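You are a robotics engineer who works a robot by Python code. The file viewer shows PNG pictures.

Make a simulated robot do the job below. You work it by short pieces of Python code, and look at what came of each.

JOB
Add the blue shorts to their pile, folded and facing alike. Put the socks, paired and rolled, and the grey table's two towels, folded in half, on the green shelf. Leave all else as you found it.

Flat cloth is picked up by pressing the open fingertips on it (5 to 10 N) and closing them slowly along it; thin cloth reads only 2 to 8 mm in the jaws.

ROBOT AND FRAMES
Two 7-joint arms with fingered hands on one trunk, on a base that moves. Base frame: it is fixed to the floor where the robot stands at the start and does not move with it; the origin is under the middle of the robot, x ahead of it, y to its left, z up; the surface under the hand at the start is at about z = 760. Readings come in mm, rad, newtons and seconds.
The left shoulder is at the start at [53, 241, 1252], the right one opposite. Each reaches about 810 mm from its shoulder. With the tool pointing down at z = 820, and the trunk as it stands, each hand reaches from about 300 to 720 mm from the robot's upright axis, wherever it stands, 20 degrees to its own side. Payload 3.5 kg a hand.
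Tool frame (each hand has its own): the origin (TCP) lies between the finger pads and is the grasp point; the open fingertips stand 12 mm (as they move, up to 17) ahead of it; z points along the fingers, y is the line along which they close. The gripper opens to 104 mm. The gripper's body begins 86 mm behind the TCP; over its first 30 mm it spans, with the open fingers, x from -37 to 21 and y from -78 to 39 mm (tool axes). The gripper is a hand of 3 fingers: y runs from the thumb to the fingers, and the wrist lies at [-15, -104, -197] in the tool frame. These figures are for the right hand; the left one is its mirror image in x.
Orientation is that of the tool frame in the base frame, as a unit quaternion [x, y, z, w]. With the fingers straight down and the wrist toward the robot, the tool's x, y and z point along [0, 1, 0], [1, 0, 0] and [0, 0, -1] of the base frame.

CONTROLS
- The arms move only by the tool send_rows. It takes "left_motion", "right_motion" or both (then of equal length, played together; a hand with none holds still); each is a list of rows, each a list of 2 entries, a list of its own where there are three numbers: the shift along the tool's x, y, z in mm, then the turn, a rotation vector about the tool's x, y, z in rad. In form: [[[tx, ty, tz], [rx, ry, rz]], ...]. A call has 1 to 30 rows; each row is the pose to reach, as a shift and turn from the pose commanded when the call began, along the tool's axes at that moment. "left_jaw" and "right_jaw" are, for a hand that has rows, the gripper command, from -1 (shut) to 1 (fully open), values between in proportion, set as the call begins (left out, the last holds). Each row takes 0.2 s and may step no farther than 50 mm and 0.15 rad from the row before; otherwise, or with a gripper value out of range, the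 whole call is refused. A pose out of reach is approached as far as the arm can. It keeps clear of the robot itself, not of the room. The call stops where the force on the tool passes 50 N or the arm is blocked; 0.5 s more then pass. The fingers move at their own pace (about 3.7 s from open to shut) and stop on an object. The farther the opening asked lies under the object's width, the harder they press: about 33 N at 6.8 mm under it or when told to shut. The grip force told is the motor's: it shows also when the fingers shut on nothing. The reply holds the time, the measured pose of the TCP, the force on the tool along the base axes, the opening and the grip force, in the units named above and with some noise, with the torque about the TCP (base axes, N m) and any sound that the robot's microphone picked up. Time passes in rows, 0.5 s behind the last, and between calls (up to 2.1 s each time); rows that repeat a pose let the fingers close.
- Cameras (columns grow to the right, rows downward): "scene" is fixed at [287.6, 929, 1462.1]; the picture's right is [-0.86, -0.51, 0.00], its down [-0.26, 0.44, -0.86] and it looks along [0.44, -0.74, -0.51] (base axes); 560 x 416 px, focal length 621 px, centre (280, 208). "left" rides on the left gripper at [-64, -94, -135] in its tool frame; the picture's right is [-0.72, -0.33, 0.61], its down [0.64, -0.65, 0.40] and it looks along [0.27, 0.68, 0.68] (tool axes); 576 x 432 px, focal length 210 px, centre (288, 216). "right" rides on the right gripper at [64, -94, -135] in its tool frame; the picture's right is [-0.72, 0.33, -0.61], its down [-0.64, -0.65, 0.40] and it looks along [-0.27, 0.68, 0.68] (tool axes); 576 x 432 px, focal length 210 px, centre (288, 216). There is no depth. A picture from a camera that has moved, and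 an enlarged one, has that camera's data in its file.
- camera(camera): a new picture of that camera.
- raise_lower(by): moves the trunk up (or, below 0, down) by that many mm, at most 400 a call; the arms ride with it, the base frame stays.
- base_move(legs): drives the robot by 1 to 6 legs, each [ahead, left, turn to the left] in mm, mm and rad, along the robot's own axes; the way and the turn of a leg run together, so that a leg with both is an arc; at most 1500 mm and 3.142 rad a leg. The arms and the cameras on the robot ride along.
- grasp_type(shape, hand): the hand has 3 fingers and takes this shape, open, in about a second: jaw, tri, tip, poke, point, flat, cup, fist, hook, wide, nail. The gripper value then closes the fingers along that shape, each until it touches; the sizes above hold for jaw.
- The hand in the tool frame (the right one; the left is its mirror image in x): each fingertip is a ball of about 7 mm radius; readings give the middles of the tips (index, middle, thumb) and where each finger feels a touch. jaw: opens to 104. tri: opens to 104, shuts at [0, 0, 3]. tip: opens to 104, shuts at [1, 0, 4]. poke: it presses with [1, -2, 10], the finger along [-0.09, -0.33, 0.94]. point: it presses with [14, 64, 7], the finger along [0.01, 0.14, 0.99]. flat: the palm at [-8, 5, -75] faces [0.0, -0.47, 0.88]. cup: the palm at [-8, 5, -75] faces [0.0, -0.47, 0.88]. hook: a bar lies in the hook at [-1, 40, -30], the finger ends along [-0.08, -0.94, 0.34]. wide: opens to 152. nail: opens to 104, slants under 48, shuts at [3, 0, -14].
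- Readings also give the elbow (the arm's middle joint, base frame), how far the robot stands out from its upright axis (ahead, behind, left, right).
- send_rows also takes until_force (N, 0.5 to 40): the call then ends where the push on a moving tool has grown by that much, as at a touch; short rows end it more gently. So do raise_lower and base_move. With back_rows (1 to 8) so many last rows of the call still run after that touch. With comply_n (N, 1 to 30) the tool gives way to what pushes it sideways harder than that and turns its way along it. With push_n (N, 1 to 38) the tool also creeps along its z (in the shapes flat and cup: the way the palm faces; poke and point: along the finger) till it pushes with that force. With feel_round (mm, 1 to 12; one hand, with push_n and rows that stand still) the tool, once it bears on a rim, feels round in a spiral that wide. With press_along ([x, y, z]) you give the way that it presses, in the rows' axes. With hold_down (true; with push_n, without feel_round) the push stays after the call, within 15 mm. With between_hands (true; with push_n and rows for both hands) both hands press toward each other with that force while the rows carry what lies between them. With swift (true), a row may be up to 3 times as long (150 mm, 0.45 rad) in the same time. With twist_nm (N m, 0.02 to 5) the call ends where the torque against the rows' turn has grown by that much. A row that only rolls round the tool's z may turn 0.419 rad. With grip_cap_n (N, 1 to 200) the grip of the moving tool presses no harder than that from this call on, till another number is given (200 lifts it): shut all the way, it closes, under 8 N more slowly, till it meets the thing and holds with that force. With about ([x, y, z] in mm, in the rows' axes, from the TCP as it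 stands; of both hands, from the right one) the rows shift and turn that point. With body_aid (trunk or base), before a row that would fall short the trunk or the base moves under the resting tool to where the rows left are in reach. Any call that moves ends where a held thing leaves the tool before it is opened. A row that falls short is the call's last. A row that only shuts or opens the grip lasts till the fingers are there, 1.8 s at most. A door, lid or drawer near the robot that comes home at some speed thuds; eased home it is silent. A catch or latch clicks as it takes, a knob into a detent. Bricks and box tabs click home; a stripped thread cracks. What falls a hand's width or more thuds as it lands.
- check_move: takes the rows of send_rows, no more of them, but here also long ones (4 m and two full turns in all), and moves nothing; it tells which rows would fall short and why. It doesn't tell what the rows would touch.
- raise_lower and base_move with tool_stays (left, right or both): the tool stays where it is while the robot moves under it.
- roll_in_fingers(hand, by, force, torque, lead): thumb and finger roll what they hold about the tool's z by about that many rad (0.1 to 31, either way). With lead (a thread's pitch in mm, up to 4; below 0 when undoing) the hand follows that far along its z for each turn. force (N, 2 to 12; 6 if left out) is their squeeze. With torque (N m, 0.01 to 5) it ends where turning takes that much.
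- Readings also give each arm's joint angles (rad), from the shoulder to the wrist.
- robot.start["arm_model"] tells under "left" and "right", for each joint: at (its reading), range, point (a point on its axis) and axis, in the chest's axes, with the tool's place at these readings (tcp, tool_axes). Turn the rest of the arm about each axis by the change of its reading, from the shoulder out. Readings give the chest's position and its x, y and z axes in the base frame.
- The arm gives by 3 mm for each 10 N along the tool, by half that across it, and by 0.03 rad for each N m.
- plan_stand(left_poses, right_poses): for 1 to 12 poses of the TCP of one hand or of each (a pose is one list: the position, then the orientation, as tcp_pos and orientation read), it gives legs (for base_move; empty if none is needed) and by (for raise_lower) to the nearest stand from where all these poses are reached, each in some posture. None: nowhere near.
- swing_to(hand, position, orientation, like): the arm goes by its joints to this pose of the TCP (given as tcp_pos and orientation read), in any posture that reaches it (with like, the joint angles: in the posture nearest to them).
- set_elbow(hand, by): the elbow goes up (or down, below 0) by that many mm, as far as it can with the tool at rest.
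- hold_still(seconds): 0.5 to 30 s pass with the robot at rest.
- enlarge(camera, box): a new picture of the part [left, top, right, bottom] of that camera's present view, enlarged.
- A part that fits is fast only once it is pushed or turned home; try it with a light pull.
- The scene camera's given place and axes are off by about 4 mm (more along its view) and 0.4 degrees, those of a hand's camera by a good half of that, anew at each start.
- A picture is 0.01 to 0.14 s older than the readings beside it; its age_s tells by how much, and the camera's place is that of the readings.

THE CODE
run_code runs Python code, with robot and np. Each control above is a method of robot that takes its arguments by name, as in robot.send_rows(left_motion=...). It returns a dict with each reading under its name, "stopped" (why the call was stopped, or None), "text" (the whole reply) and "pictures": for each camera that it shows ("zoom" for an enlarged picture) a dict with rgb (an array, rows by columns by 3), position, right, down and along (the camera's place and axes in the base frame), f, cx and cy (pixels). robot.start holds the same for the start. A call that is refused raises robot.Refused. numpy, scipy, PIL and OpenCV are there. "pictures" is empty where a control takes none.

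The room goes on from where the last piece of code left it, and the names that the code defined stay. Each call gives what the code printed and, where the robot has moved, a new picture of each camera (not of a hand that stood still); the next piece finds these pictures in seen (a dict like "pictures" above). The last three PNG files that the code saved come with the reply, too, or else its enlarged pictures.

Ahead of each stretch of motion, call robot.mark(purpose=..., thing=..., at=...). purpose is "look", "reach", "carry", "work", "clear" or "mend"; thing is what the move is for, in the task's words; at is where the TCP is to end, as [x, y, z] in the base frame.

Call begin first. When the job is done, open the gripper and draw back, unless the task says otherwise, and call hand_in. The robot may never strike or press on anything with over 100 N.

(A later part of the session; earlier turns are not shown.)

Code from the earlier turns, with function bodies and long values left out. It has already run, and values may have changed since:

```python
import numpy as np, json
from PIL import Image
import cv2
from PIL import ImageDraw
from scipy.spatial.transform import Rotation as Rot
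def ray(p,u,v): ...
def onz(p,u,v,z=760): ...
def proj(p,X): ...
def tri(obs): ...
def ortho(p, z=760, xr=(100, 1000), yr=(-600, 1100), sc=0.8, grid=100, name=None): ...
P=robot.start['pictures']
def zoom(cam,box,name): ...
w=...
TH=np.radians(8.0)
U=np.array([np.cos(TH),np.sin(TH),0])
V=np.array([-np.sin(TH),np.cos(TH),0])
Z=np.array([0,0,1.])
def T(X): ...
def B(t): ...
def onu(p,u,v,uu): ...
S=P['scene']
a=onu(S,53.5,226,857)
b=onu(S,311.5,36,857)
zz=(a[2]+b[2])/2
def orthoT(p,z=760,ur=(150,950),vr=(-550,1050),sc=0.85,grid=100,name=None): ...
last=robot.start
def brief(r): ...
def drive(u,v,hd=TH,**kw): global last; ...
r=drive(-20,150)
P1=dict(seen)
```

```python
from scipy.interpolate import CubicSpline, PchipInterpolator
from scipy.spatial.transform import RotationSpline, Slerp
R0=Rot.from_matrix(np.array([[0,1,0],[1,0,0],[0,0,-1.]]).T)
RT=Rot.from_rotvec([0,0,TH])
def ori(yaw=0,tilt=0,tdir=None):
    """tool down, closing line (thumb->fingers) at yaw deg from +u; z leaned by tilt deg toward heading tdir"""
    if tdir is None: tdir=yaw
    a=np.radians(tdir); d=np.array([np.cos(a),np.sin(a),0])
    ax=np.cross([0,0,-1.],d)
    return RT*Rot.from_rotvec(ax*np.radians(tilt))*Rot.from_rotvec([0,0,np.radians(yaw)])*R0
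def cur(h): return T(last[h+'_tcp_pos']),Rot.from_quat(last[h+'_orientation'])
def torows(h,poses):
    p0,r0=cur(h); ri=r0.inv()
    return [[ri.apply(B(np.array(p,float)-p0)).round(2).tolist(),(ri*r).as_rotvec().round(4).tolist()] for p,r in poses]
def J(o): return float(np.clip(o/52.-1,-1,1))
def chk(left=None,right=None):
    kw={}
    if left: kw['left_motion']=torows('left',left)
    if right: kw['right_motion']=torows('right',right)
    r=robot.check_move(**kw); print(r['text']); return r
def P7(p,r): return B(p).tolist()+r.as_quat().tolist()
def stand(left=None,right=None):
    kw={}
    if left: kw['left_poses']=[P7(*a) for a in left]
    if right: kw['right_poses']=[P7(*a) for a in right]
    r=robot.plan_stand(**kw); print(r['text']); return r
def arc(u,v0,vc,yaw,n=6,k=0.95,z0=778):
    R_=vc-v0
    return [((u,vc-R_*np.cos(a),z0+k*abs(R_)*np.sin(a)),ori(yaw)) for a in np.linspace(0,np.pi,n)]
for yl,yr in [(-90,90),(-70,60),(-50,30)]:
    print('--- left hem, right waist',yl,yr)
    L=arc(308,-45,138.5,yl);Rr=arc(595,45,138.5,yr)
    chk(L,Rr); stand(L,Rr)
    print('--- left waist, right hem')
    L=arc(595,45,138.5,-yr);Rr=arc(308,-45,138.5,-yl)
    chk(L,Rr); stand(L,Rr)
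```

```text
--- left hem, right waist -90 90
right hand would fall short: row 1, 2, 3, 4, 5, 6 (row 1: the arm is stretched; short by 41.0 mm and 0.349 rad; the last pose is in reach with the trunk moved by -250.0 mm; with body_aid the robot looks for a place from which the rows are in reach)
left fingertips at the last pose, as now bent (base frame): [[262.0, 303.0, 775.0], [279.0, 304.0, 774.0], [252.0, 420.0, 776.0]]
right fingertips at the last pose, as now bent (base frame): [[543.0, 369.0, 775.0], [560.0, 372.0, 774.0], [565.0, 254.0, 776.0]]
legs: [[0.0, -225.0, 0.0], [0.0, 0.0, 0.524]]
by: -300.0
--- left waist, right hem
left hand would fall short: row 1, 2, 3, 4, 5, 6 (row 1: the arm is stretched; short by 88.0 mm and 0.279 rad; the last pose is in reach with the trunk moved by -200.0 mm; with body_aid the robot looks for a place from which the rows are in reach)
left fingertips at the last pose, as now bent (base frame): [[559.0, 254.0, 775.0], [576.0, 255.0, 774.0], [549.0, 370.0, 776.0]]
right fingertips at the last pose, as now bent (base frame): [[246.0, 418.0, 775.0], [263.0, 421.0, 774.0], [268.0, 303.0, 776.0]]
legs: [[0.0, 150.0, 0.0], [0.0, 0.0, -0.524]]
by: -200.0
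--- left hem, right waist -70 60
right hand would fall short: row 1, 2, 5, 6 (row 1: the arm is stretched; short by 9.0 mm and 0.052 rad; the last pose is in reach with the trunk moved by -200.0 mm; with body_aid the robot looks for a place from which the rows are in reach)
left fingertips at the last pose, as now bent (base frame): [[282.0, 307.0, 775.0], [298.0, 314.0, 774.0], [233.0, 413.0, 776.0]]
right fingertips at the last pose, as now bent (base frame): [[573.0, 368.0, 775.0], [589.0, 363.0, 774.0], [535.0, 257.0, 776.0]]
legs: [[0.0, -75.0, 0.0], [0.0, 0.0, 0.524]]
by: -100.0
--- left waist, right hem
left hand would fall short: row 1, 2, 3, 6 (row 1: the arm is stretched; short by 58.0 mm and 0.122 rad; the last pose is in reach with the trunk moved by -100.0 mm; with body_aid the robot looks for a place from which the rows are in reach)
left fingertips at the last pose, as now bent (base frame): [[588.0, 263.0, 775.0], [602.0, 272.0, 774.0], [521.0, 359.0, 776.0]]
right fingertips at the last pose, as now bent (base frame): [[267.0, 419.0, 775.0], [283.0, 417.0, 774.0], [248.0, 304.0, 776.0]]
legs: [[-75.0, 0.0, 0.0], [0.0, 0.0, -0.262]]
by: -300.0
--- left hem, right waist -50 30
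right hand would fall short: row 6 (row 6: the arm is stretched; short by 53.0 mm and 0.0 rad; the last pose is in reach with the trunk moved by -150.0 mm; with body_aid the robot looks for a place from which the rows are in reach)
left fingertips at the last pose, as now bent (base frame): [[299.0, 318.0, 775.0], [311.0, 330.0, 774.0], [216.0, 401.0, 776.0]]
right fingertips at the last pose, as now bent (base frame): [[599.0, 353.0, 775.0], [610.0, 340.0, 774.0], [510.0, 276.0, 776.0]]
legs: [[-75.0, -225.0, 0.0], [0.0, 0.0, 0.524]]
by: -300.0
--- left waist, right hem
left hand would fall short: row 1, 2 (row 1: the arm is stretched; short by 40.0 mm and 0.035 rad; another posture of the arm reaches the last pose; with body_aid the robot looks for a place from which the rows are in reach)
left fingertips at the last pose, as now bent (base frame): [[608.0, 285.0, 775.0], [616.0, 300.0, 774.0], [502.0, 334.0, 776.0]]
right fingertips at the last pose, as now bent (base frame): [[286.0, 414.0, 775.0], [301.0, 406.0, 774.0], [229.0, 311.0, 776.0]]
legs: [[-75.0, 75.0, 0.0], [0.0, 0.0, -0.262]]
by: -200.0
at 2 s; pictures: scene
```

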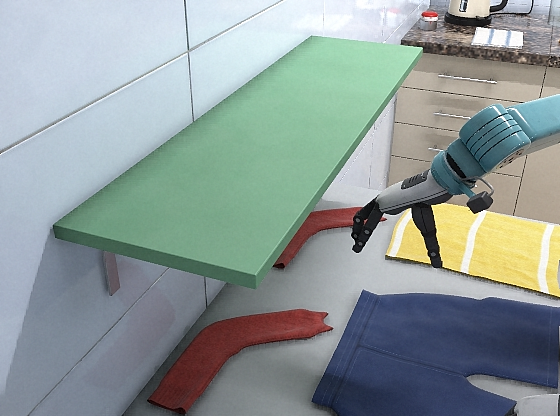

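```python
from scipy.optimize import least_squares
AM=robot.start['arm_model']
def fk(h,q):
    m=AM[h]; Rm=np.eye(3); t=np.zeros(3); pts=[]
    for i in range(7):
        p=np.array(m['point'][i]); a=np.array(m['axis'][i]); a=a/np.linalg.norm(a)
        pts.append(Rm@p+t)
        Ri=Rot.from_rotvec(a*(q[i]-m['at'][i])).as_matrix()
        t=Rm@(p-Ri@p)+t; Rm=Rm@Ri
    return Rm@np.array(m['tcp'])+t, Rm@np.array(m['tool_axes']).T, np.array(pts)
def chest(dz=0,du=0,dv=0,dyaw=0):
    c=np.array(last['chest position'],float); A=np.array(last['chest axes']).T
    b=np.array(last['robot x, y, heading'][:2]+[0.])
    Ry=Rot.from_rotvec([0,0,np.radians(dyaw)]).as_matrix()
    return b+Ry@(c-b)+B([du,dv,dz]),Ry@A
def ik(h,p,r,q0=None,ch=None):
    c,A=ch if ch is not None else chest()
    if q0 is None: q0=np.array(last[h+'_joint angles'])
    pt=A.T@(B(p)-c); Rt=A.T@r.as_matrix()
    lo,hi=np.array(AM[h]['range']).T; lo=lo+.03; hi=hi-.02
    def f(q):
        a,b_,_=fk(h,q)
        return np.r_[a-pt,300*Rot.from_matrix(Rt.T@b_).as_rotvec(),1.0*(q-q0)]
    s_=least_squares(f,np.clip(q0,lo+1e-3,hi-1e-3),bounds=(lo,hi),max_nfev=60)
    a,b_,pts=fk(h,s_.x); W=np.array([T(c+A@x) for x in pts])
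    return s_.x,np.linalg.norm(s_.fun[:6]),W
def trace(h,poses,ch=None,q0=None):
    q=q0
    for p,r in poses:
        q,e,W=ik(h,p,r,q,ch)
        print(' ',h,np.round(p),'err',round(e,1),'q',q.round(2),'elb',W[3].round(),'wr',W[5].round())
    return q
for h in ('left','right'):
    a,b_,pts=fk(h,last[h+'_joint angles']);c,A=chest();print(T(c+A@a).round(),cur(h)[0].round())
for dz,du in [(-150,0),(-150,40)]:
    print(dz,du)
    ch=chest(dz,du)
    trace('left',arc(308,-45,138.5,-75,5),ch);trace('right',arc(595,45,138.5,70,5),ch)
print(last['stands out'])
# outline of the base and the stool
pl=P1['left']
for q in [(576,304),(545,322),(528,350),(525,380),(535,412),(548,431)]: print('base',T(onz(pl,*q,150)).round())
print('stool',T(onz(pl,419,350,450)).round(),T(onz(pl,458,360,0)).round())
```

```text
[328. 413. 913.] [328. 413. 913.]
[545. 110. 939.] [545. 110. 939.]
-150 0
  left [308. -45. 778.] err 0.0 q [ 0.5  -0.32 -0.9   1.63  0.33 -1.5  -0.25] elb [160. 272. 853.] wr [296.  60. 975.]
  left [308.   9. 901.] err 0.0 q [ 0.66 -0.37 -0.75  1.92  0.44 -1.92 -0.17] elb [197. 261. 882.] wr [ 296.  114. 1099.]
  left [308. 138. 952.] err 0.0 q [ 0.92  0.07 -0.63  2.24  1.04 -1.98  0.15] elb [271. 393. 915.] wr [ 296.  243. 1150.]
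  left [308. 268. 901.] err 0.0 q [ 0.6   0.4  -0.28  2.4   1.22 -1.95 -0.15] elb [193. 498. 870.] wr [ 296.  373. 1099.]
  left [308. 322. 778.] err 0.0 q [ 0.15  0.55 -0.16  2.28  1.09 -1.63 -0.62] elb [ 76. 541. 844.] wr [296. 427. 975.]
  right [595.  45. 778.] err 0.0 q [ 1.17  0.22 -0.81  0.8   1.3  -1.22 -0.94] elb [ 305. -138.  979.] wr [573. -58. 975.]
  right [595.  72. 841.] err 0.0 q [ 1.26  0.2  -0.82  0.89  1.28 -1.3  -0.78] elb [ 315. -133. 1002.] wr [ 573.  -31. 1038.]
  right [595. 138. 867.] err 0.0 q [ 1.34  0.05 -0.85  0.79  1.24 -1.28 -0.7 ] elb [ 325.  -87. 1024.] wr [ 573.   35. 1064.]
  right [595. 205. 841.] err 0.0 q [ 1.4  -0.18 -0.86  0.45  1.23 -1.15 -0.8 ] elb [ 320.  -17. 1043.] wr [ 573.  101. 1038.]
  right [595. 232. 778.] err 12.8 q [ 1.36 -0.31 -0.89  0.2   1.29 -0.97 -0.95] elb [ 306.   20. 1037.] wr [559. 124. 976.]
-150 40
  left [308. -45. 778.] err 0.0 q [ 0.42 -0.3  -0.99  1.75  0.27 -1.54 -0.18] elb [179. 276. 841.] wr [296.  60. 975.]
  left [308.   9. 901.] err 0.0 q [ 0.59 -0.37 -0.84  2.04  0.4  -1.98 -0.09] elb [220. 259. 871.] wr [ 296.  114. 1099.]
  left [308. 138. 952.] err 0.0 q [ 0.94  0.1  -0.71  2.38  1.07 -1.98  0.32] elb [313. 399. 918.] wr [ 296.  243. 1150.]
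  left [308. 268. 901.] err 13.4 q [ 0.61  0.53 -0.35  2.49  1.31 -1.85 -0.04] elb [228. 531. 884.] wr [ 312.  372. 1099.]
  left [308. 322. 778.] err 0.0 q [ 0.03  0.71 -0.19  2.42  1.12 -1.49 -0.53] elb [ 87. 580. 867.] wr [296. 427. 975.]
  right [595.  45. 778.] err 0.0 q [ 1.07  0.37 -0.87  1.15  1.3  -1.21 -0.74] elb [ 322. -181.  956.] wr [573. -58. 975.]
  right [595.  72. 841.] err 0.0 q [ 1.17  0.34 -0.87  1.22  1.29 -1.3  -0.6 ] elb [ 338. -171.  980.] wr [ 573.  -31. 1038.]
  right [595. 138. 867.] err 0.0 q [ 1.25  0.19 -0.91  1.15  1.24 -1.3  -0.5 ] elb [ 355. -126.  998.] wr [ 573.   35. 1064.]
  right [595. 205. 841.] err 0.0 q [ 1.26  0.01 -0.96  0.96  1.18 -1.2  -0.5 ] elb [356. -71. 999.] wr [ 573.  101. 1038.]
  right [595. 232. 778.] err 0.0 q [ 1.21 -0.12 -0.99  0.73  1.16 -1.05 -0.62] elb [346. -34. 986.] wr [573. 129. 975.]
[640.0, 240.0, 460.0, 360.0]
base [213. 108. 150.]
base [208. 189. 150.]
base [175. 268. 150.]
base [129. 325. 150.]
base [ 77. 358. 150.]
base [ 44. 365. 150.]
stool [262. 452. 450.] [213. 438.   0.]
at 2 s; pictures: none, as the robot has not moved
```

```python
def dense(h,wps,N=200):
    p0,r0=cur(h)
    ps=np.array([p0]+[np.array(w[0],float) for w in wps]); rs=Rot.concatenate([r0]+[w[1] for w in wps])
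    d=[max(np.linalg.norm(ps[i+1]-ps[i]),300*(rs[i].inv()*rs[i+1]).magnitude(),1e-3) for i in range(len(ps)-1)]
    return ps,rs,np.array(d)
def mkpath(hands,step=40,ease=True,n=None):
    """hands: {hand: waypoints}; equal counts of waypoints are passed together"""
    D={h:dense(h,w) for h,w in hands.items()}
    same=len({len(v[2]) for v in D.values()})==1
    if same: dd=np.max([v[2] for v in D.values()],0)
    L=dd.sum() if same else max(v[2].sum() for v in D.values())
    m=n or max(2,int(np.ceil(L/step))+(1 if ease else 0))
    while True:
        w=np.ones(m)
        if ease and m>=3: w[0]=.5;w[-1]=.35
        if ease and m>=6: w[1]=.85;w[-2]=.7
        s_=np.cumsum(w)/w.sum(); out={};ok=True
        for h,(ps,rs,d) in D.items():
            if same: d=dd
            k=np.r_[0,np.cumsum(d)]/d.sum()
            pp=PchipInterpolator(k,ps)(s_) if len(ps)>2 else ps[0]+s_[:,None]*(ps[1]-ps[0])
            rr=Slerp(k,rs)(np.clip(s_,0,k[-1]))
            out[h]=[(pp[i],rr[i]) for i in range(m)]
            ap=np.vstack([ps[0],pp]); ar=Rot.concatenate([rs[0],rr])
            if np.linalg.norm(np.diff(ap,axis=0),axis=1).max()>47 or (ar[:-1].inv()*ar[1:]).magnitude().max()>0.142: ok=False
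        if ok: return out
        m+=1
def play(path,lo=None,ro=None,quiet=False,**kw):
    global last
    m=len(next(iter(path.values()))); i=0
    while i<m:
        a=dict(kw)
        for h,pp in path.items(): a[h+'_motion']=torows(h,pp[i:i+30])
        if lo is not None and i==0: a['left_jaw']=J(lo)
        if ro is not None and i==0: a['right_jaw']=J(ro)
        last=robot.send_rows(**a); i+=30
        if last['stopped']: break
    if not quiet or last['stopped']: brief(last)
    return last
def go(left=None,right=None,step=40,ease=True,n=None,hold=0,**kw):
    hands={h:w for h,w in (('left',left),('right',right)) if w}
    path=mkpath(hands,step,ease,n)
    for h in path: path[h]+= [path[h][-1]]*hold
    return play(path,**kw)
def trunk(by,**kw):
    global last
    last=robot.raise_lower(by=by,**kw); brief(last)
    print('  chest',T(last['chest position']).round(),np.round(last['chest axes'][0],3),last['trunk travel left (down, up)'])
def mark(purpose,thing,p): robot.mark(purpose=purpose,thing=thing,at=B(p).round(1).tolist())
Lw=[((318,-48,935),ori(-75))]; Rw=[((550,38,938),ori(72))]
pth=mkpath({'left':Lw,'right':Rw}); print(len(pth['left']))
chk(pth['left'],pth['right'])
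trace('left',pth['left'][::3]);trace('right',pth['right'][::3])
```

```text
13
every row is in reach
left fingertips at the last pose, as now bent (base frame): [[339.0, -60.0, 932.0], [355.0, -54.0, 931.0], [298.0, 51.0, 933.0]]
right fingertips at the last pose, as now bent (base frame): [[544.0, 172.0, 935.0], [561.0, 170.0, 934.0], [529.0, 56.0, 936.0]]
  left [328. 393. 914.] err 1.0 q [-0.12  0.53 -0.12  2.49  0.27 -1.53  0.43] elb [  5. 537. 989.] wr [ 225.  414. 1111.]
  left [325. 277. 920.] err 0.0 q [ 0.09  0.37 -0.47  2.46  0.19 -1.62  0.3 ] elb [ 57. 486. 966.] wr [ 234.  331. 1117.]
  left [323. 156. 925.] err 0.0 q [ 0.29  0.15 -0.74  2.27  0.2  -1.65  0.16] elb [112. 415. 961.] wr [ 255.  237. 1123.]
  left [320.  35. 931.] err 0.0 q [ 0.47 -0.1  -0.89  1.93  0.3  -1.58 -0.02] elb [158. 336. 981.] wr [ 283.  134. 1128.]
  left [318. -48. 935.] err 0.0 q [ 0.59 -0.29 -0.94  1.6   0.41 -1.48 -0.18] elb [ 183.  278. 1013.] wr [ 306.   57. 1132.]
  right [545. 107. 939.] err 0.0 q [ 1.16  0.29 -1.25  1.51  0.51 -1.37  1.09] elb [ 297. -152. 1117.] wr [ 442.   86. 1136.]
  right [546.  89. 939.] err 0.0 q [ 1.17  0.41 -1.24  1.54  0.7  -1.16  0.73] elb [ 289. -189. 1124.] wr [ 455.   37. 1136.]
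  right [548.  70. 938.] err 0.0 q [ 1.18  0.49 -1.21  1.48  1.   -1.    0.24] elb [ 284. -210. 1130.] wr [ 478.   -9. 1136.]
  right [549.  51. 938.] err 0.0 q [ 1.17  0.49 -1.13  1.33  1.32 -1.02 -0.36] elb [ 283. -212. 1131.] wr [ 508.  -46. 1135.]
  right [550.  38. 938.] err 0.0 q [ 1.18  0.46 -1.08  1.18  1.49 -1.13 -0.74] elb [ 288. -203. 1133.] wr [ 532.  -66. 1135.]
at 2 s; pictures: scene
```

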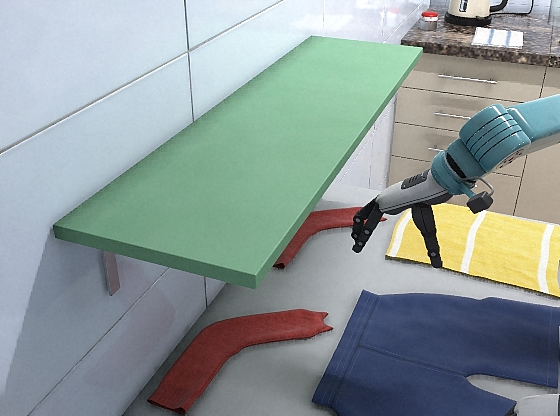

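```python
mark('reach','blue shorts',(310,-48,780))
play(pth,lo=42,ro=42)
print(last['left_fingertips'],last['right_fingertips'])
trunk(-120)
P2={k:robot.camera(camera=k)['pictures'][k] for k in ('left','right')}
orthoT(P2['left'],z=764,name='o_left.png',ur=(220,480),vr=(-200,160),sc=2.5,grid=20)
orthoT(P2['right'],z=764,name='o_right.png',ur=(440,700),vr=(-160,200),sc=2.5,grid=20)
```

```text
t 5.5 stopped: None
  left T [317.9 -47.9 935.2] z [-0. -0. -1.] y [ 0.26 -0.97  0.  ] F [-0.2 -0.5 -0.2] open 41.2 grip 0.1 elbow [ 258.  323. 1059.] q [ 0.93 -0.13 -1.26  1.6   0.7  -1.26  0.16]
  right T [549.9  36.8 938.2] z [-0.  0. -1.] y [0.31 0.95 0.  ] F [0.5 0.1 0.3] open 40.9 grip 0.1 elbow [ 290. -208. 1141.] q [ 1.22  0.48 -1.16  1.18  1.56 -1.08 -0.74]
[[-5.7, 27.4, 3.8], [11.2, 27.9, 4.3], [0.4, -29.2, 2.9]] [[6.0, 28.4, 3.9], [-10.8, 28.0, 4.3], [-0.3, -28.2, 2.9]]
t 7.5 stopped: None
  left T [316.9 -48.3 816.2] z [-0. -0. -1.] y [ 0.26 -0.97  0.  ] F [ 0.1 -0.2  0.4] open 41.2 grip 0.1 elbow [259. 312. 908.] q [ 0.87 -0.16 -1.2   1.71  0.55 -1.4   0.14]
  right T [550.   37.2 819. ] z [ 0.  0. -1.] y [0.31 0.95 0.  ] F [ 0.2 -0.2  0.3] open 40.9 grip 0.0 elbow [ 295. -207.  965.] q [ 1.06  0.46 -0.78  1.41  1.25 -1.3  -0.65]
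  chest [  48.  148. 1134.] [ 0.972  0.136 -0.192] [-228.0, 526.0]
at 8 s; pictures: scene, right, left, o_left.png, o_right.png
```

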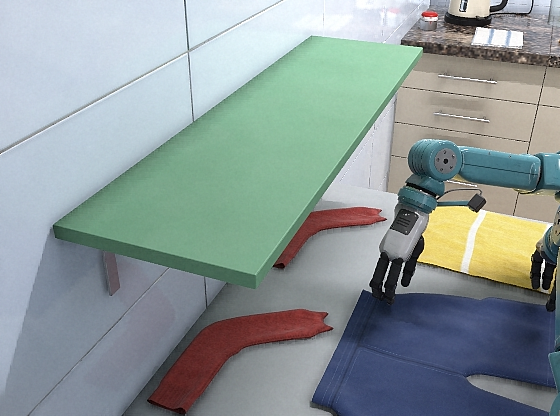

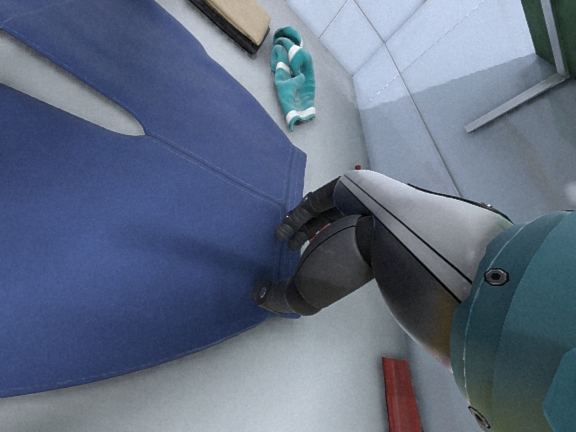

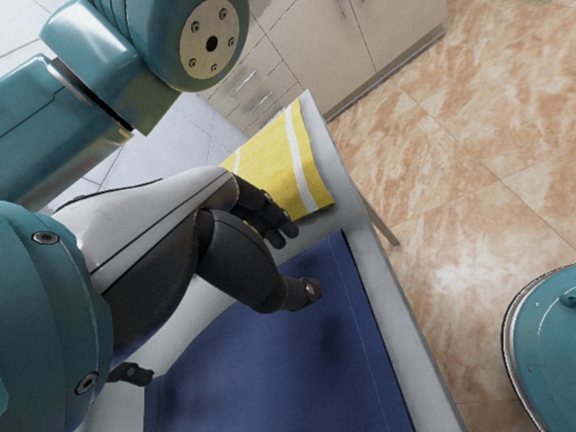

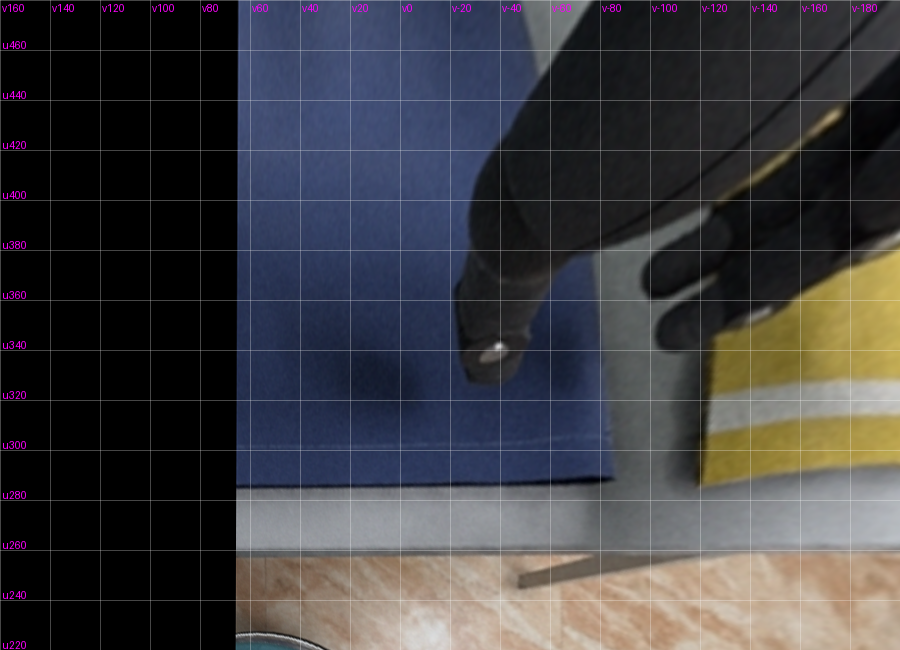

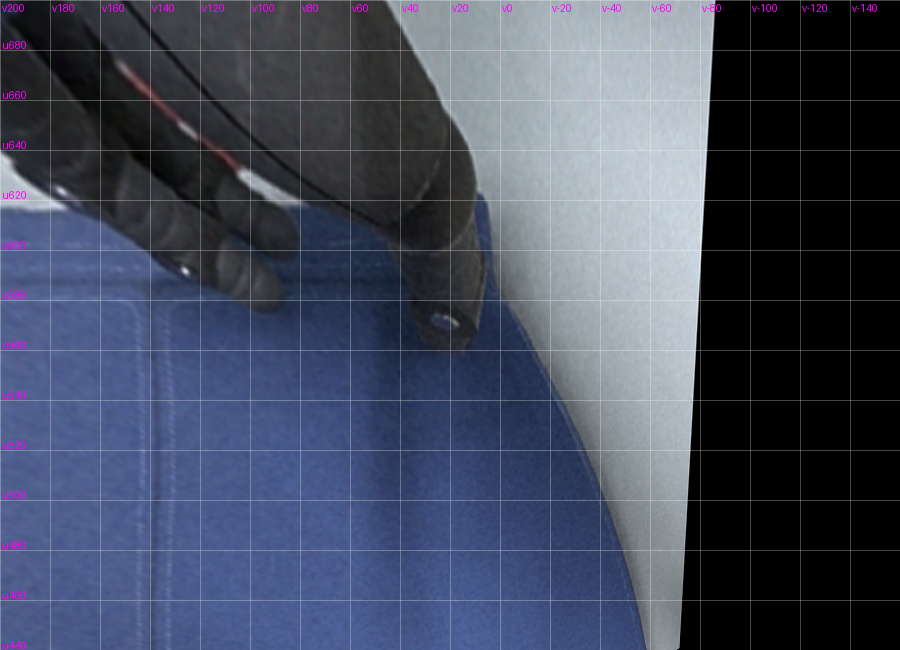

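```python
def still(hands,n,**kw):
    global last
    a=dict(kw)
    for h in hands: a[h+'_motion']=[[[0,0,0],[0,0,0]]]*n
    last=robot.send_rows(**a); brief(last); return last
go(left=[((308,-50,781),ori(-78))],right=[((590,35,800),ori(74)),((592,35,781),ori(75))],step=20)
r=still(['left','right'],6,push_n=6)
print(r['text'])
```

```text
t 9.0 stopped: None
  left T [308.7 -49.7 779.6] z [ 0.  0. -1.] y [ 0.21 -0.98 -0.  ] F [ 0.4 -0.9  0.6] open 41.2 grip 0.0 elbow [277. 328. 919.] q [ 0.96 -0.11 -1.37  1.66  0.63 -1.22  0.2 ]
  right T [591.8  35.3 779.7] z [-0.01 -0.   -1.  ] y [ 0.25  0.97 -0.  ] F [0.6 0.4 0.2] open 40.9 grip 0.1 elbow [ 318. -167.  976.] q [ 1.14  0.31 -0.8   1.01  1.31 -1.25 -0.95]
t 10.7 stopped: None
  left T [308.6 -50.5 773. ] z [ 0.  0. -1.] y [ 0.21 -0.98  0.  ] F [-0.8  0.   8.3] open 40.3 grip 0.0 elbow [275. 328. 917.] q [ 0.95 -0.11 -1.37  1.64  0.62 -1.2   0.19]
  right T [592.1  36.1 773.8] z [-0.  0. -1.] y [0.25 0.97 0.  ] F [ 0.8 -0.4  6.2] open 41.2 grip 0.1 elbow [ 318. -165.  974.] q [ 1.14  0.3  -0.8   0.99  1.31 -1.24 -0.97]
t: 10.7
left_tcp_pos: [312.6, -7.1, 773.0]
left_orientation: [0.984, 0.175, 0.001, 0.0]
left_ft_force: [-0.8, -0.1, 8.3]
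left_mean force: [0.0, -0.26, 3.47]
left_torque: [0.19, 0.05, 0.07]
left_opening: 40.3
left_finger_force: 0.0
left_shape: jaw
left_fingertips: [[-5.7, 27.4, 3.8], [11.2, 27.9, 4.3], [0.4, -29.2, 2.9]]
left_joint angles: [0.946, -0.106, -1.372, 1.642, 0.625, -1.203, 0.194]
left_elbow: [227.0, 363.0, 917.0]
right_tcp_pos: [581.3, 118.2, 773.8]
right_orientation: [0.058, 0.998, 0.002, -0.001]
right_ft_force: [0.9, -0.3, 6.2]
right_mean force: [0.57, -0.31, 3.51]
right_torque: [0.12, 0.07, 0.05]
right_opening: 41.2
right_finger_force: 0.1
right_shape: jaw
right_fingertips: [[6.0, 28.4, 3.9], [-11.7, 27.3, 4.7], [-0.3, -28.2, 2.9]]
right_joint angles: [1.136, 0.305, -0.796, 0.991, 1.306, -1.237, -0.97]
right_elbow: [338.0, -119.0, 974.0]
left joints allow a turn about the tool's z of: [1.222, -0.698]
right joints allow a turn about the tool's z of: [1.745, -0.349]
trunk travel left (down, up): [-228.0, 526.0]
robot x, y, heading: [-41.1, 143.9, 0.14]
stands out: [660.0, 240.0, 300.0, 390.0]
chest position: [26.9, 153.2, 1134.0]
chest axes: [[0.972, 0.1362, -0.1916], [-0.1388, 0.9903, -0.0003], [0.1897, 0.0269, 0.9815]]
at 11 s; pictures: scene, right, left
```

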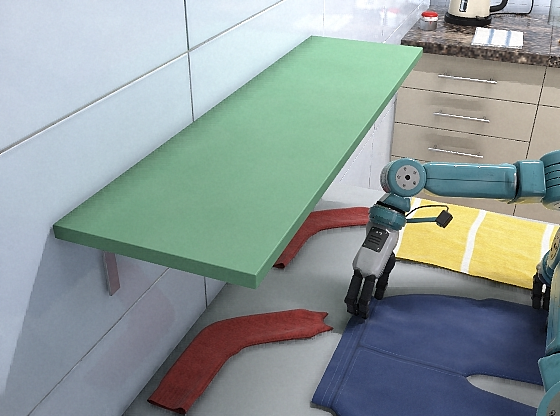

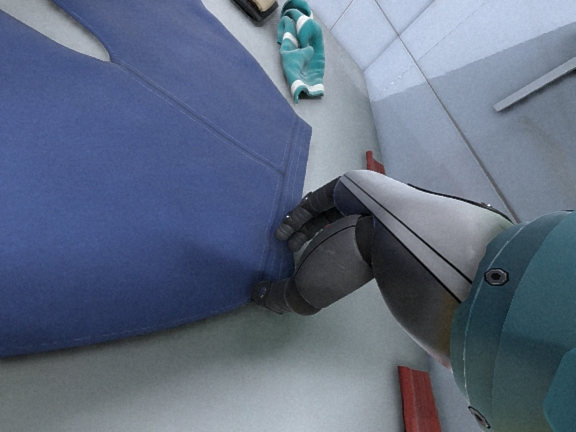

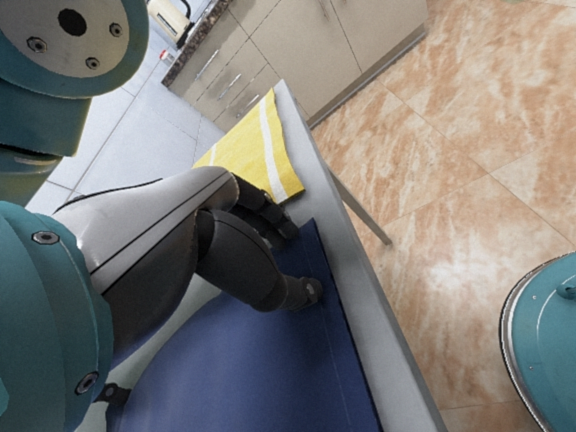

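```python
r=still(['left','right'],10,push_n=6,left_jaw=-1,right_jaw=-1)
print(r['left_fingertips'],r['right_fingertips'])
z1=zoom('left',[220,190,380,330],'z1.png')
z2=zoom('right',[200,190,360,330],'z2.png')
z3=zoom('scene',[310,250,430,350],'z3.png')
```

```text
t 15.1 stopped: None
  left T [308.7 -49.5 772.8] z [ 0.  0. -1.] y [ 0.21 -0.98  0.  ] F [1.3 0.1 6. ] open 0.0 grip 32.7 elbow [275. 329. 917.] q [ 0.95 -0.1  -1.37  1.65  0.62 -1.2   0.19]
  right T [591.9  35.9 774.4] z [-0.  0. -1.] y [ 0.25  0.97 -0.  ] F [-1.1 -0.4  6.5] open 0.0 grip 33.4 elbow [ 318. -165.  974.] q [ 1.14  0.31 -0.8   0.99  1.3  -1.24 -0.96]
[[-6.2, 2.5, 3.7], [12.0, 3.1, 3.7], [1.7, -12.1, 2.9]] [[5.6, 3.7, 4.0], [-10.4, 2.1, 5.1], [0.0, -12.7, 3.2]]
at 15 s; pictures: scene, right, left, z1.png, z2.png, z3.png
```

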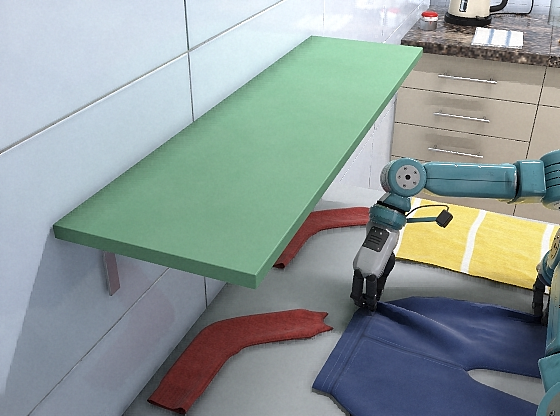

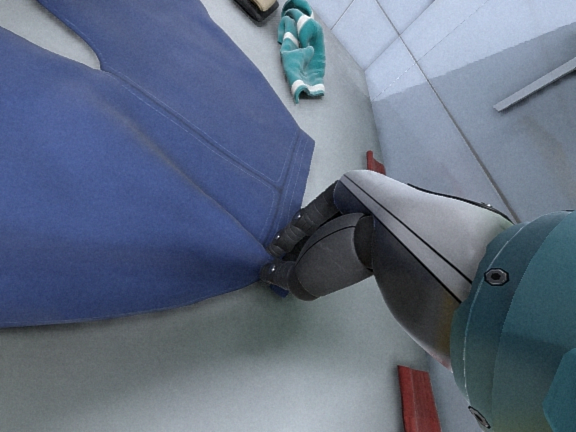

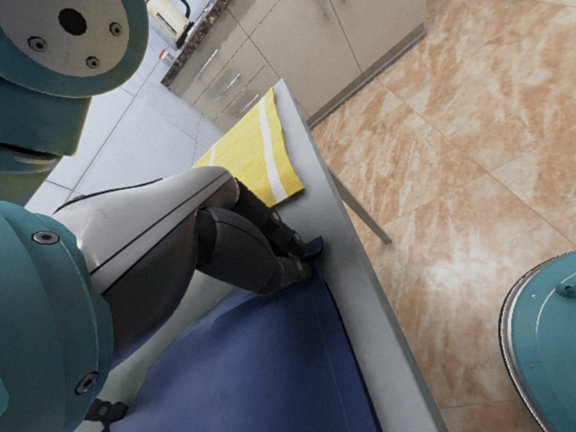

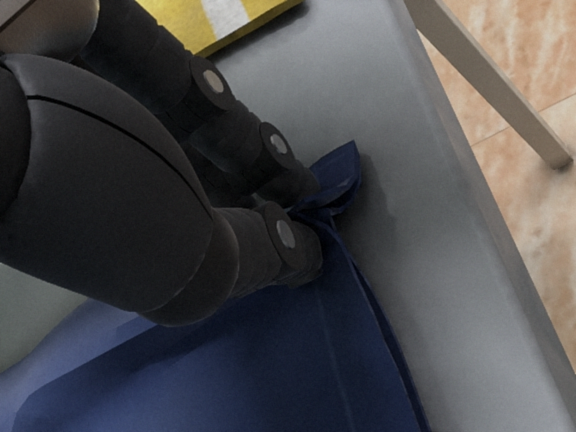

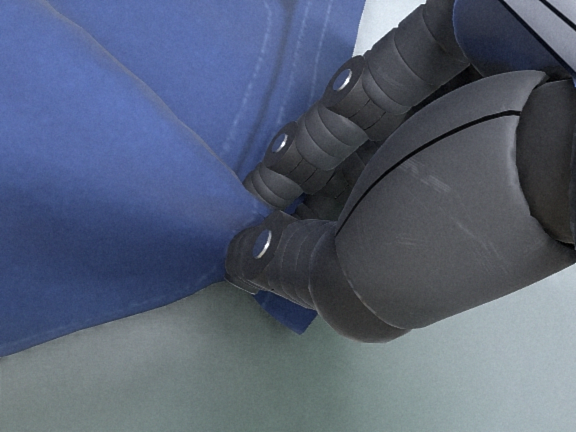

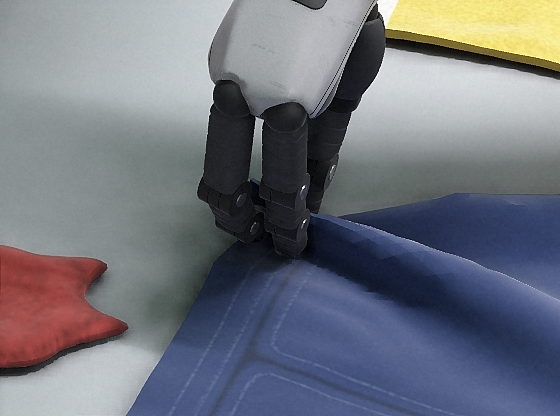

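```python
def cam(k): return robot.camera(camera=k)['pictures'][k]
orthoT(cam('right'),z=763,name='o_right.png',ur=(240,700),vr=(-120,480),sc=1.8,grid=20)
orthoT(cam('scene'),z=763,name='o_scene.png',ur=(240,700),vr=(-120,480),sc=1.8,grid=20)
orthoT(cam('left'),z=763,name='o_left.png',ur=(240,700),vr=(-120,480),sc=1.8,grid=20)
```

```text
at 15 s; pictures: o_right.png, o_scene.png, o_left.png
```

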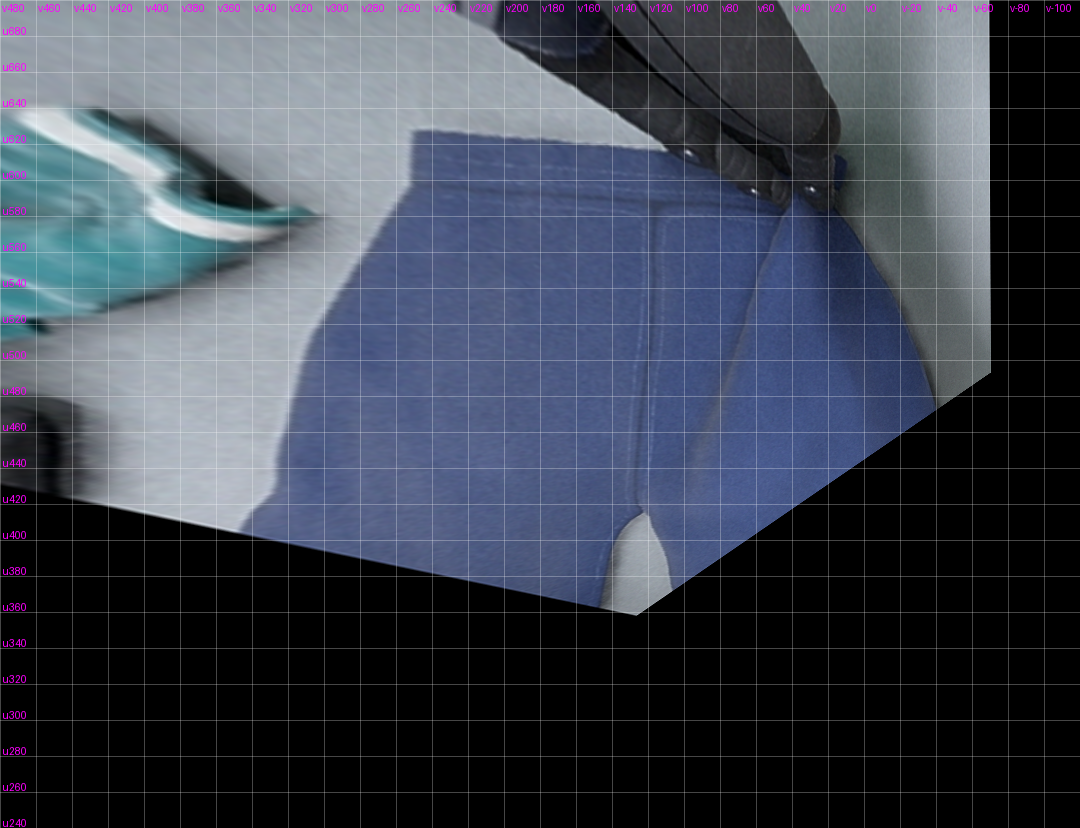

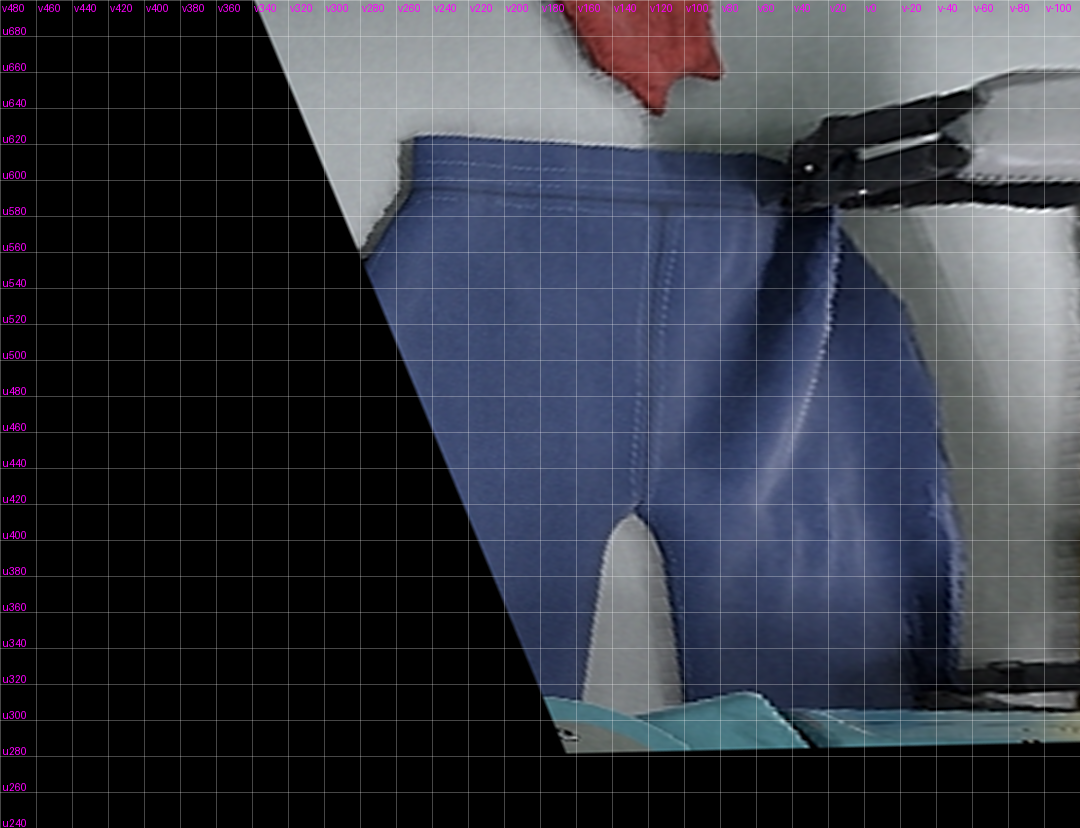

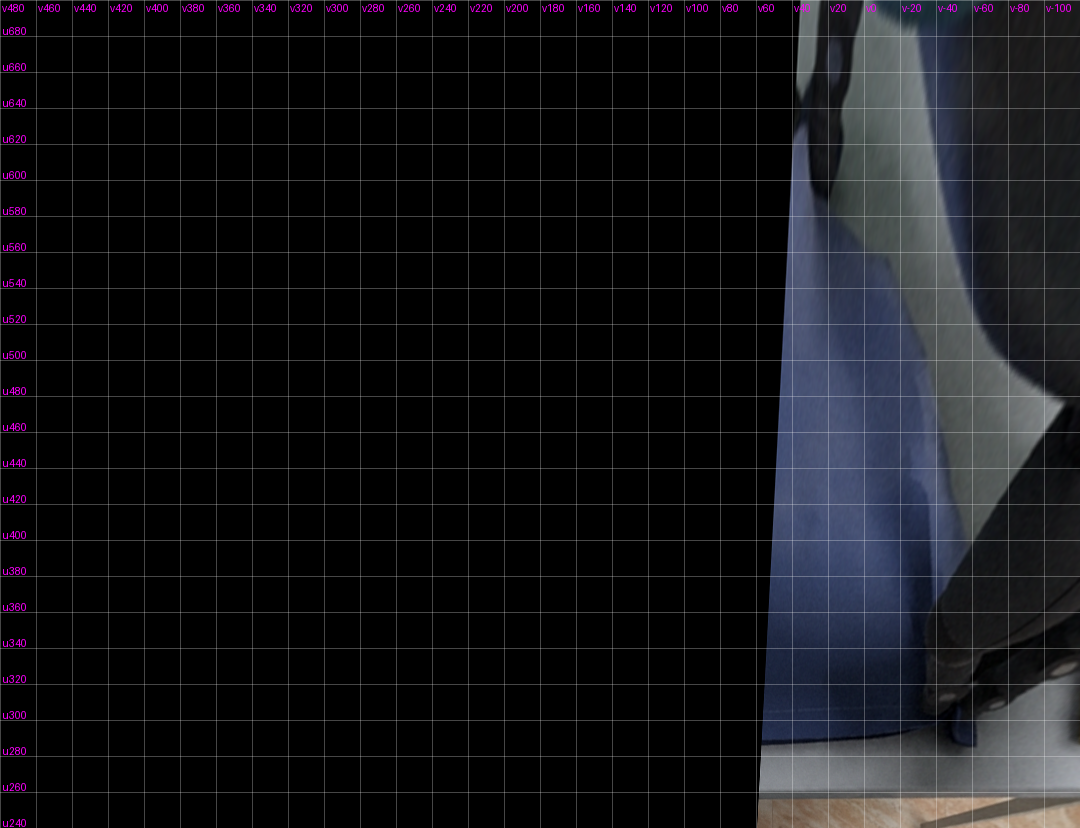

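```python
def lean(r,deg,tdir):
    a=np.radians(tdir); d=B([np.cos(a),np.sin(a),0]); return Rot.from_rotvec(np.cross([0,0,-1.],d)*np.radians(deg))*r
def farc(p0,p1,H,a): 
    p0=np.array(p0,float);p1=np.array(p1,float); s_=(1-np.cos(a))/2
    return p0+(p1-p0)*s_+np.array([0,0,H*np.sin(a)])
L0=cur('left')[0];Rr0=cur('right')[0]
L1=(329,303,786);R1=(602,200,786)
As=np.radians([12,30,50,70,90,110,130,150])
Lw=[(farc(L0,L1,163,a),ori(-78-10*a/np.pi,25*a/np.pi)) for a in As]
Rw=[(farc(Rr0,R1,72,a),lean(lean(ori(75+8*a/np.pi),14*min(1,a/1.2),0),12*a/np.pi,-90)) for a in As]
pth=mkpath({'left':Lw,'right':Rw},step=28); print(len(pth['left']))
fin=[(L1,ori(-88,25))],[(R1,lean(lean(ori(83),14,0),12,-90))]
chk(pth['left']+fin[0],pth['right']+fin[1])
trace('left',pth['left'][::3]+fin[0]);trace('right',pth['right'][::3]+fin[1])
```

```text
17
every row is in reach
left fingertips at the last pose, as now bent (base frame): [[280.0, 341.0, 781.0], [297.0, 343.0, 782.0], [285.0, 355.0, 776.0]]
right fingertips at the last pose, as now bent (base frame): [[564.0, 284.0, 776.0], [581.0, 283.0, 780.0], [570.0, 268.0, 782.0]]
  left [309. -49. 787.] err 0.0 q [ 0.96 -0.1  -1.35  1.68  0.64 -1.23  0.2 ] elb [279. 331. 921.] wr [302.  59. 983.]
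  left [310. -20. 864.] err 0.0 q [ 1.04 -0.02 -1.24  1.92  0.75 -1.35  0.22] elb [300. 356. 938.] wr [ 304.  101. 1052.]
  left [314.  45. 921.] err 0.0 q [ 1.08  0.17 -1.07  2.17  0.93 -1.41  0.21] elb [310. 414. 949.] wr [ 309.  179. 1101.]
  left [319. 129. 942.] err 0.0 q [ 1.01  0.46 -0.87  2.36  1.16 -1.36  0.08] elb [285. 501. 951.] wr [ 316.  275. 1112.]
  left [324. 214. 925.] err 0.0 q [ 0.77  0.79 -0.63  2.41  1.43 -1.19 -0.26] elb [210. 591. 955.] wr [ 324.  371. 1084.]
  left [327. 273. 875.] err 0.0 q [ 0.44  0.98 -0.44  2.31  1.66 -1.04 -0.73] elb [136. 632. 963.] wr [ 331.  440. 1024.]
  left [329 303 786] err 0.0 q [ 0.2   0.91 -0.39  2.03  1.81 -1.03 -1.23] elb [ 96. 620. 937.] wr [338. 481. 921.]
  right [592.  36. 781.] err 0.0 q [ 1.14  0.32 -0.8   1.04  1.29 -1.24 -0.94] elb [ 316. -168.  974.] wr [577. -67. 978.]
  right [593.  49. 815.] err 0.0 q [ 1.14  0.36 -0.82  1.23  1.21 -1.24 -0.84] elb [ 315. -178.  977.] wr [ 560.  -48. 1014.]
  right [595.  80. 842.] err 0.0 q [ 1.17  0.33 -0.85  1.33  1.11 -1.23 -0.76] elb [ 321. -169.  982.] wr [ 545.  -11. 1040.]
  right [597. 119. 852.] err 0.0 q [ 1.22  0.23 -0.9   1.28  1.05 -1.24 -0.71] elb [ 333. -139.  992.] wr [ 544.   34. 1052.]
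  right [599. 158. 846.] err 0.0 q [ 1.27  0.1  -0.95  1.15  1.01 -1.23 -0.72] elb [ 341. -101. 1001.] wr [ 549.   80. 1049.]
  right [601. 186. 825.] err 0.0 q [ 1.28 -0.   -0.99  1.    0.98 -1.18 -0.75] elb [ 342.  -68. 1005.] wr [ 553.  115. 1031.]
  right [602 200 786] err 0.0 q [ 1.28 -0.1  -1.02  0.8   0.97 -1.1  -0.85] elb [ 338.  -38. 1005.] wr [556. 137. 996.]
at 15 s; pictures: scene
```

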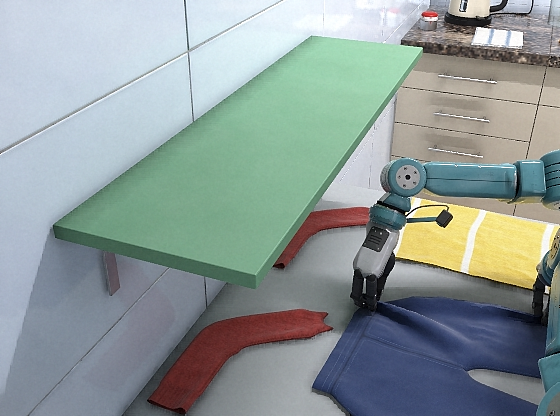

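```python
mark('work','blue shorts',L1)
play(pth)
z3=zoom('scene',[290,230,560,416],'z3.png')
orthoT(cam('right'),z=763,name='o_right.png',ur=(240,700),vr=(-20,480),sc=1.8,grid=20)
orthoT(cam('left'),z=763,name='o_left.png',ur=(240,700),vr=(-20,480),sc=1.8,grid=20)
```

```text
t 18.9 stopped: None
  left T [329.8 279.5 864.4] z [ 0.02 -0.36 -0.93] y [ 0.06 -0.93  0.36] F [ 2.6 -2.6 -0.1] open 0.0 grip 32.5 elbow [ 152.  660. 1027.] q [ 0.73  1.19 -0.87  2.27  1.84 -0.76 -0.87]
  right T [601.4 188.3 817.1] z [ 0.24 -0.17 -0.96] y [ 0.15  0.98 -0.14] F [-1.6  0.9  0.4] open 0.0 grip 33.5 elbow [ 342.  -63. 1004.] q [ 1.28 -0.02 -0.99  0.97  0.96 -1.17 -0.76]
at 19 s; pictures: scene, right, left, z3.png, o_right.png, o_left.png
```

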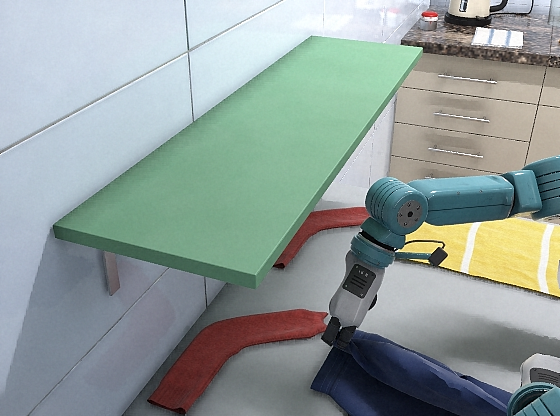

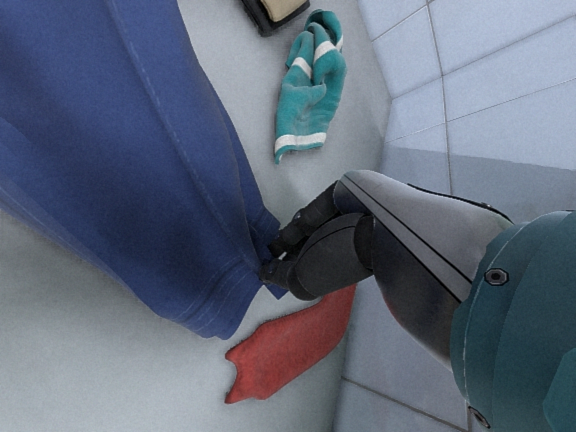

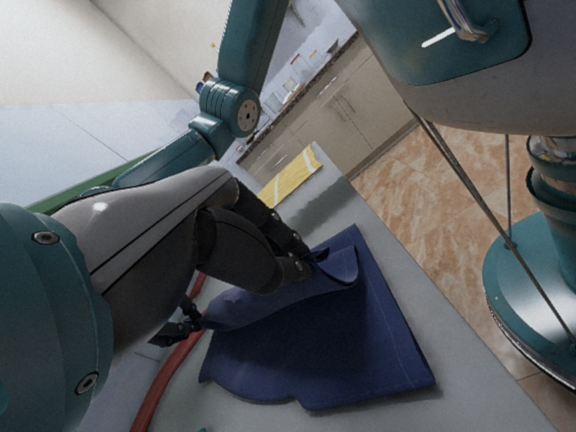

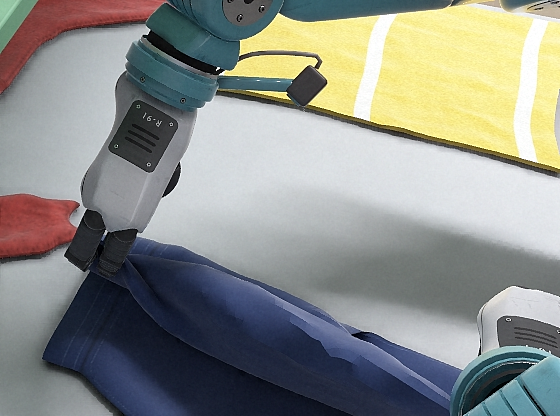

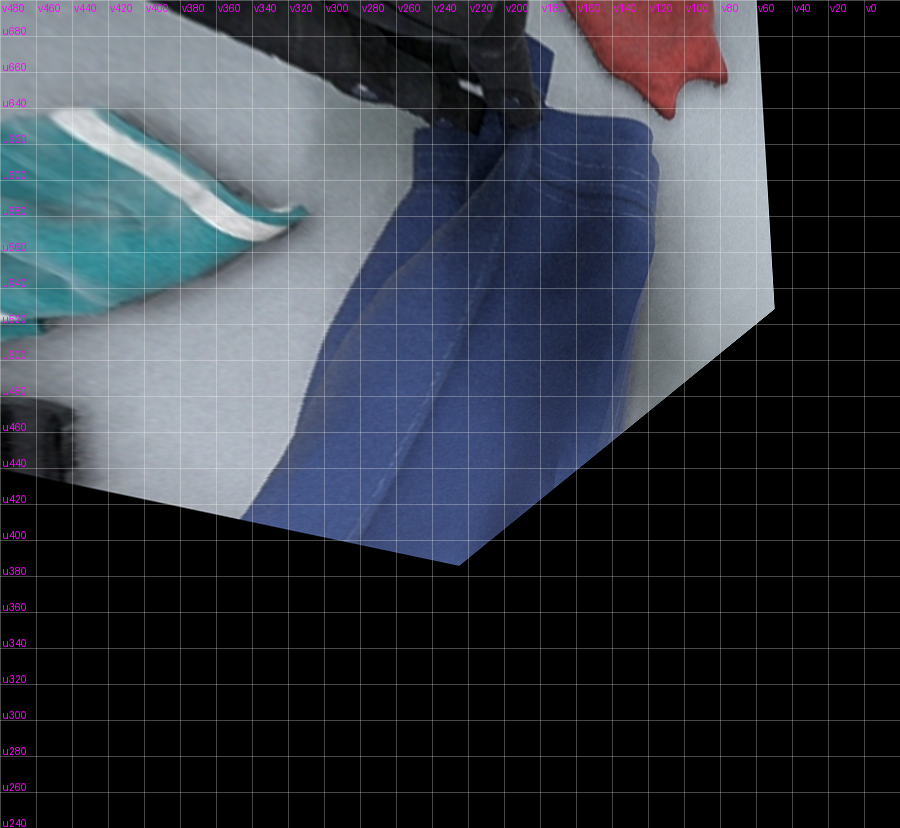

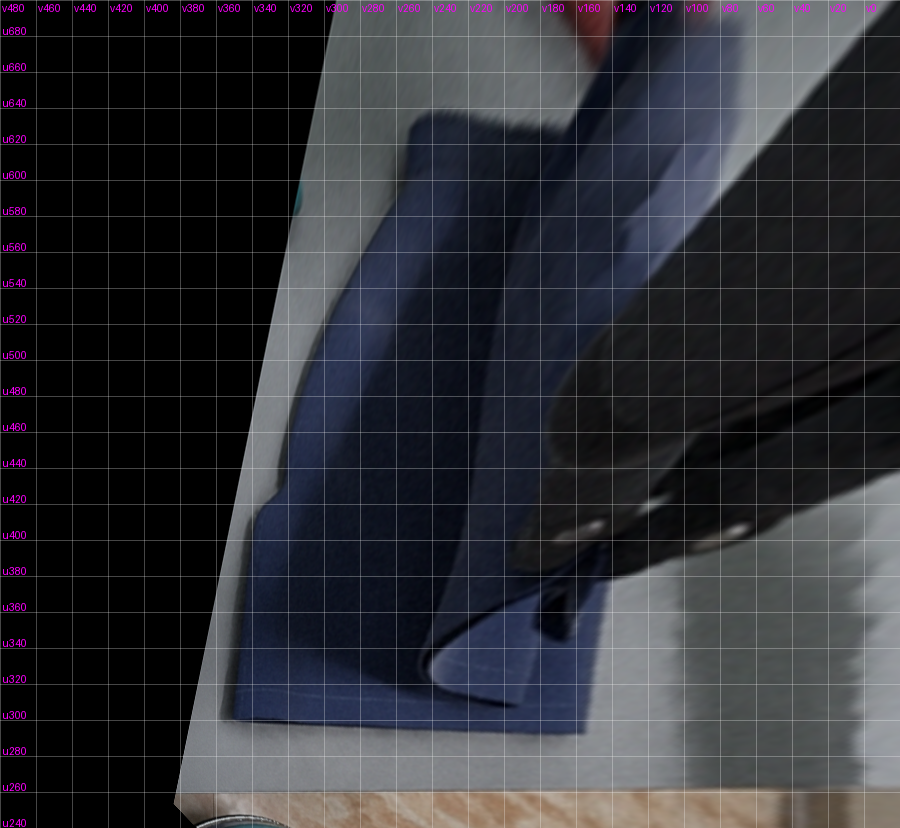

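```python
go(left=[((322,250,886),ori(-87,20)),((320,218,892),ori(-87,20))],step=20)
orthoT(cam('left'),z=766,name='o_left.png',ur=(240,700),vr=(-20,480),sc=1.8,grid=20)
z1=zoom('left',[200,200,460,420],'z1.png')
```

```text
t 20.4 stopped: None
  left T [318.8 218.  891.6] z [ 0.02 -0.34 -0.94] y [ 0.05 -0.94  0.34] F [ 1.9 -1.2 -0.1] open 0.0 grip 33.0 elbow [196. 629. 999.] q [ 0.87  1.   -0.94  2.37  1.53 -0.84 -0.45]
  right T [601.7 187.8 817.4] z [ 0.24 -0.17 -0.95] y [ 0.15  0.98 -0.14] F [-1.2  0.1  0.7] open 0.0 grip 32.7 elbow [ 341.  -64. 1004.] q [ 1.28 -0.02 -0.99  0.97  0.96 -1.17 -0.76]
at 20 s; pictures: scene, left, o_left.png, z1.png
```

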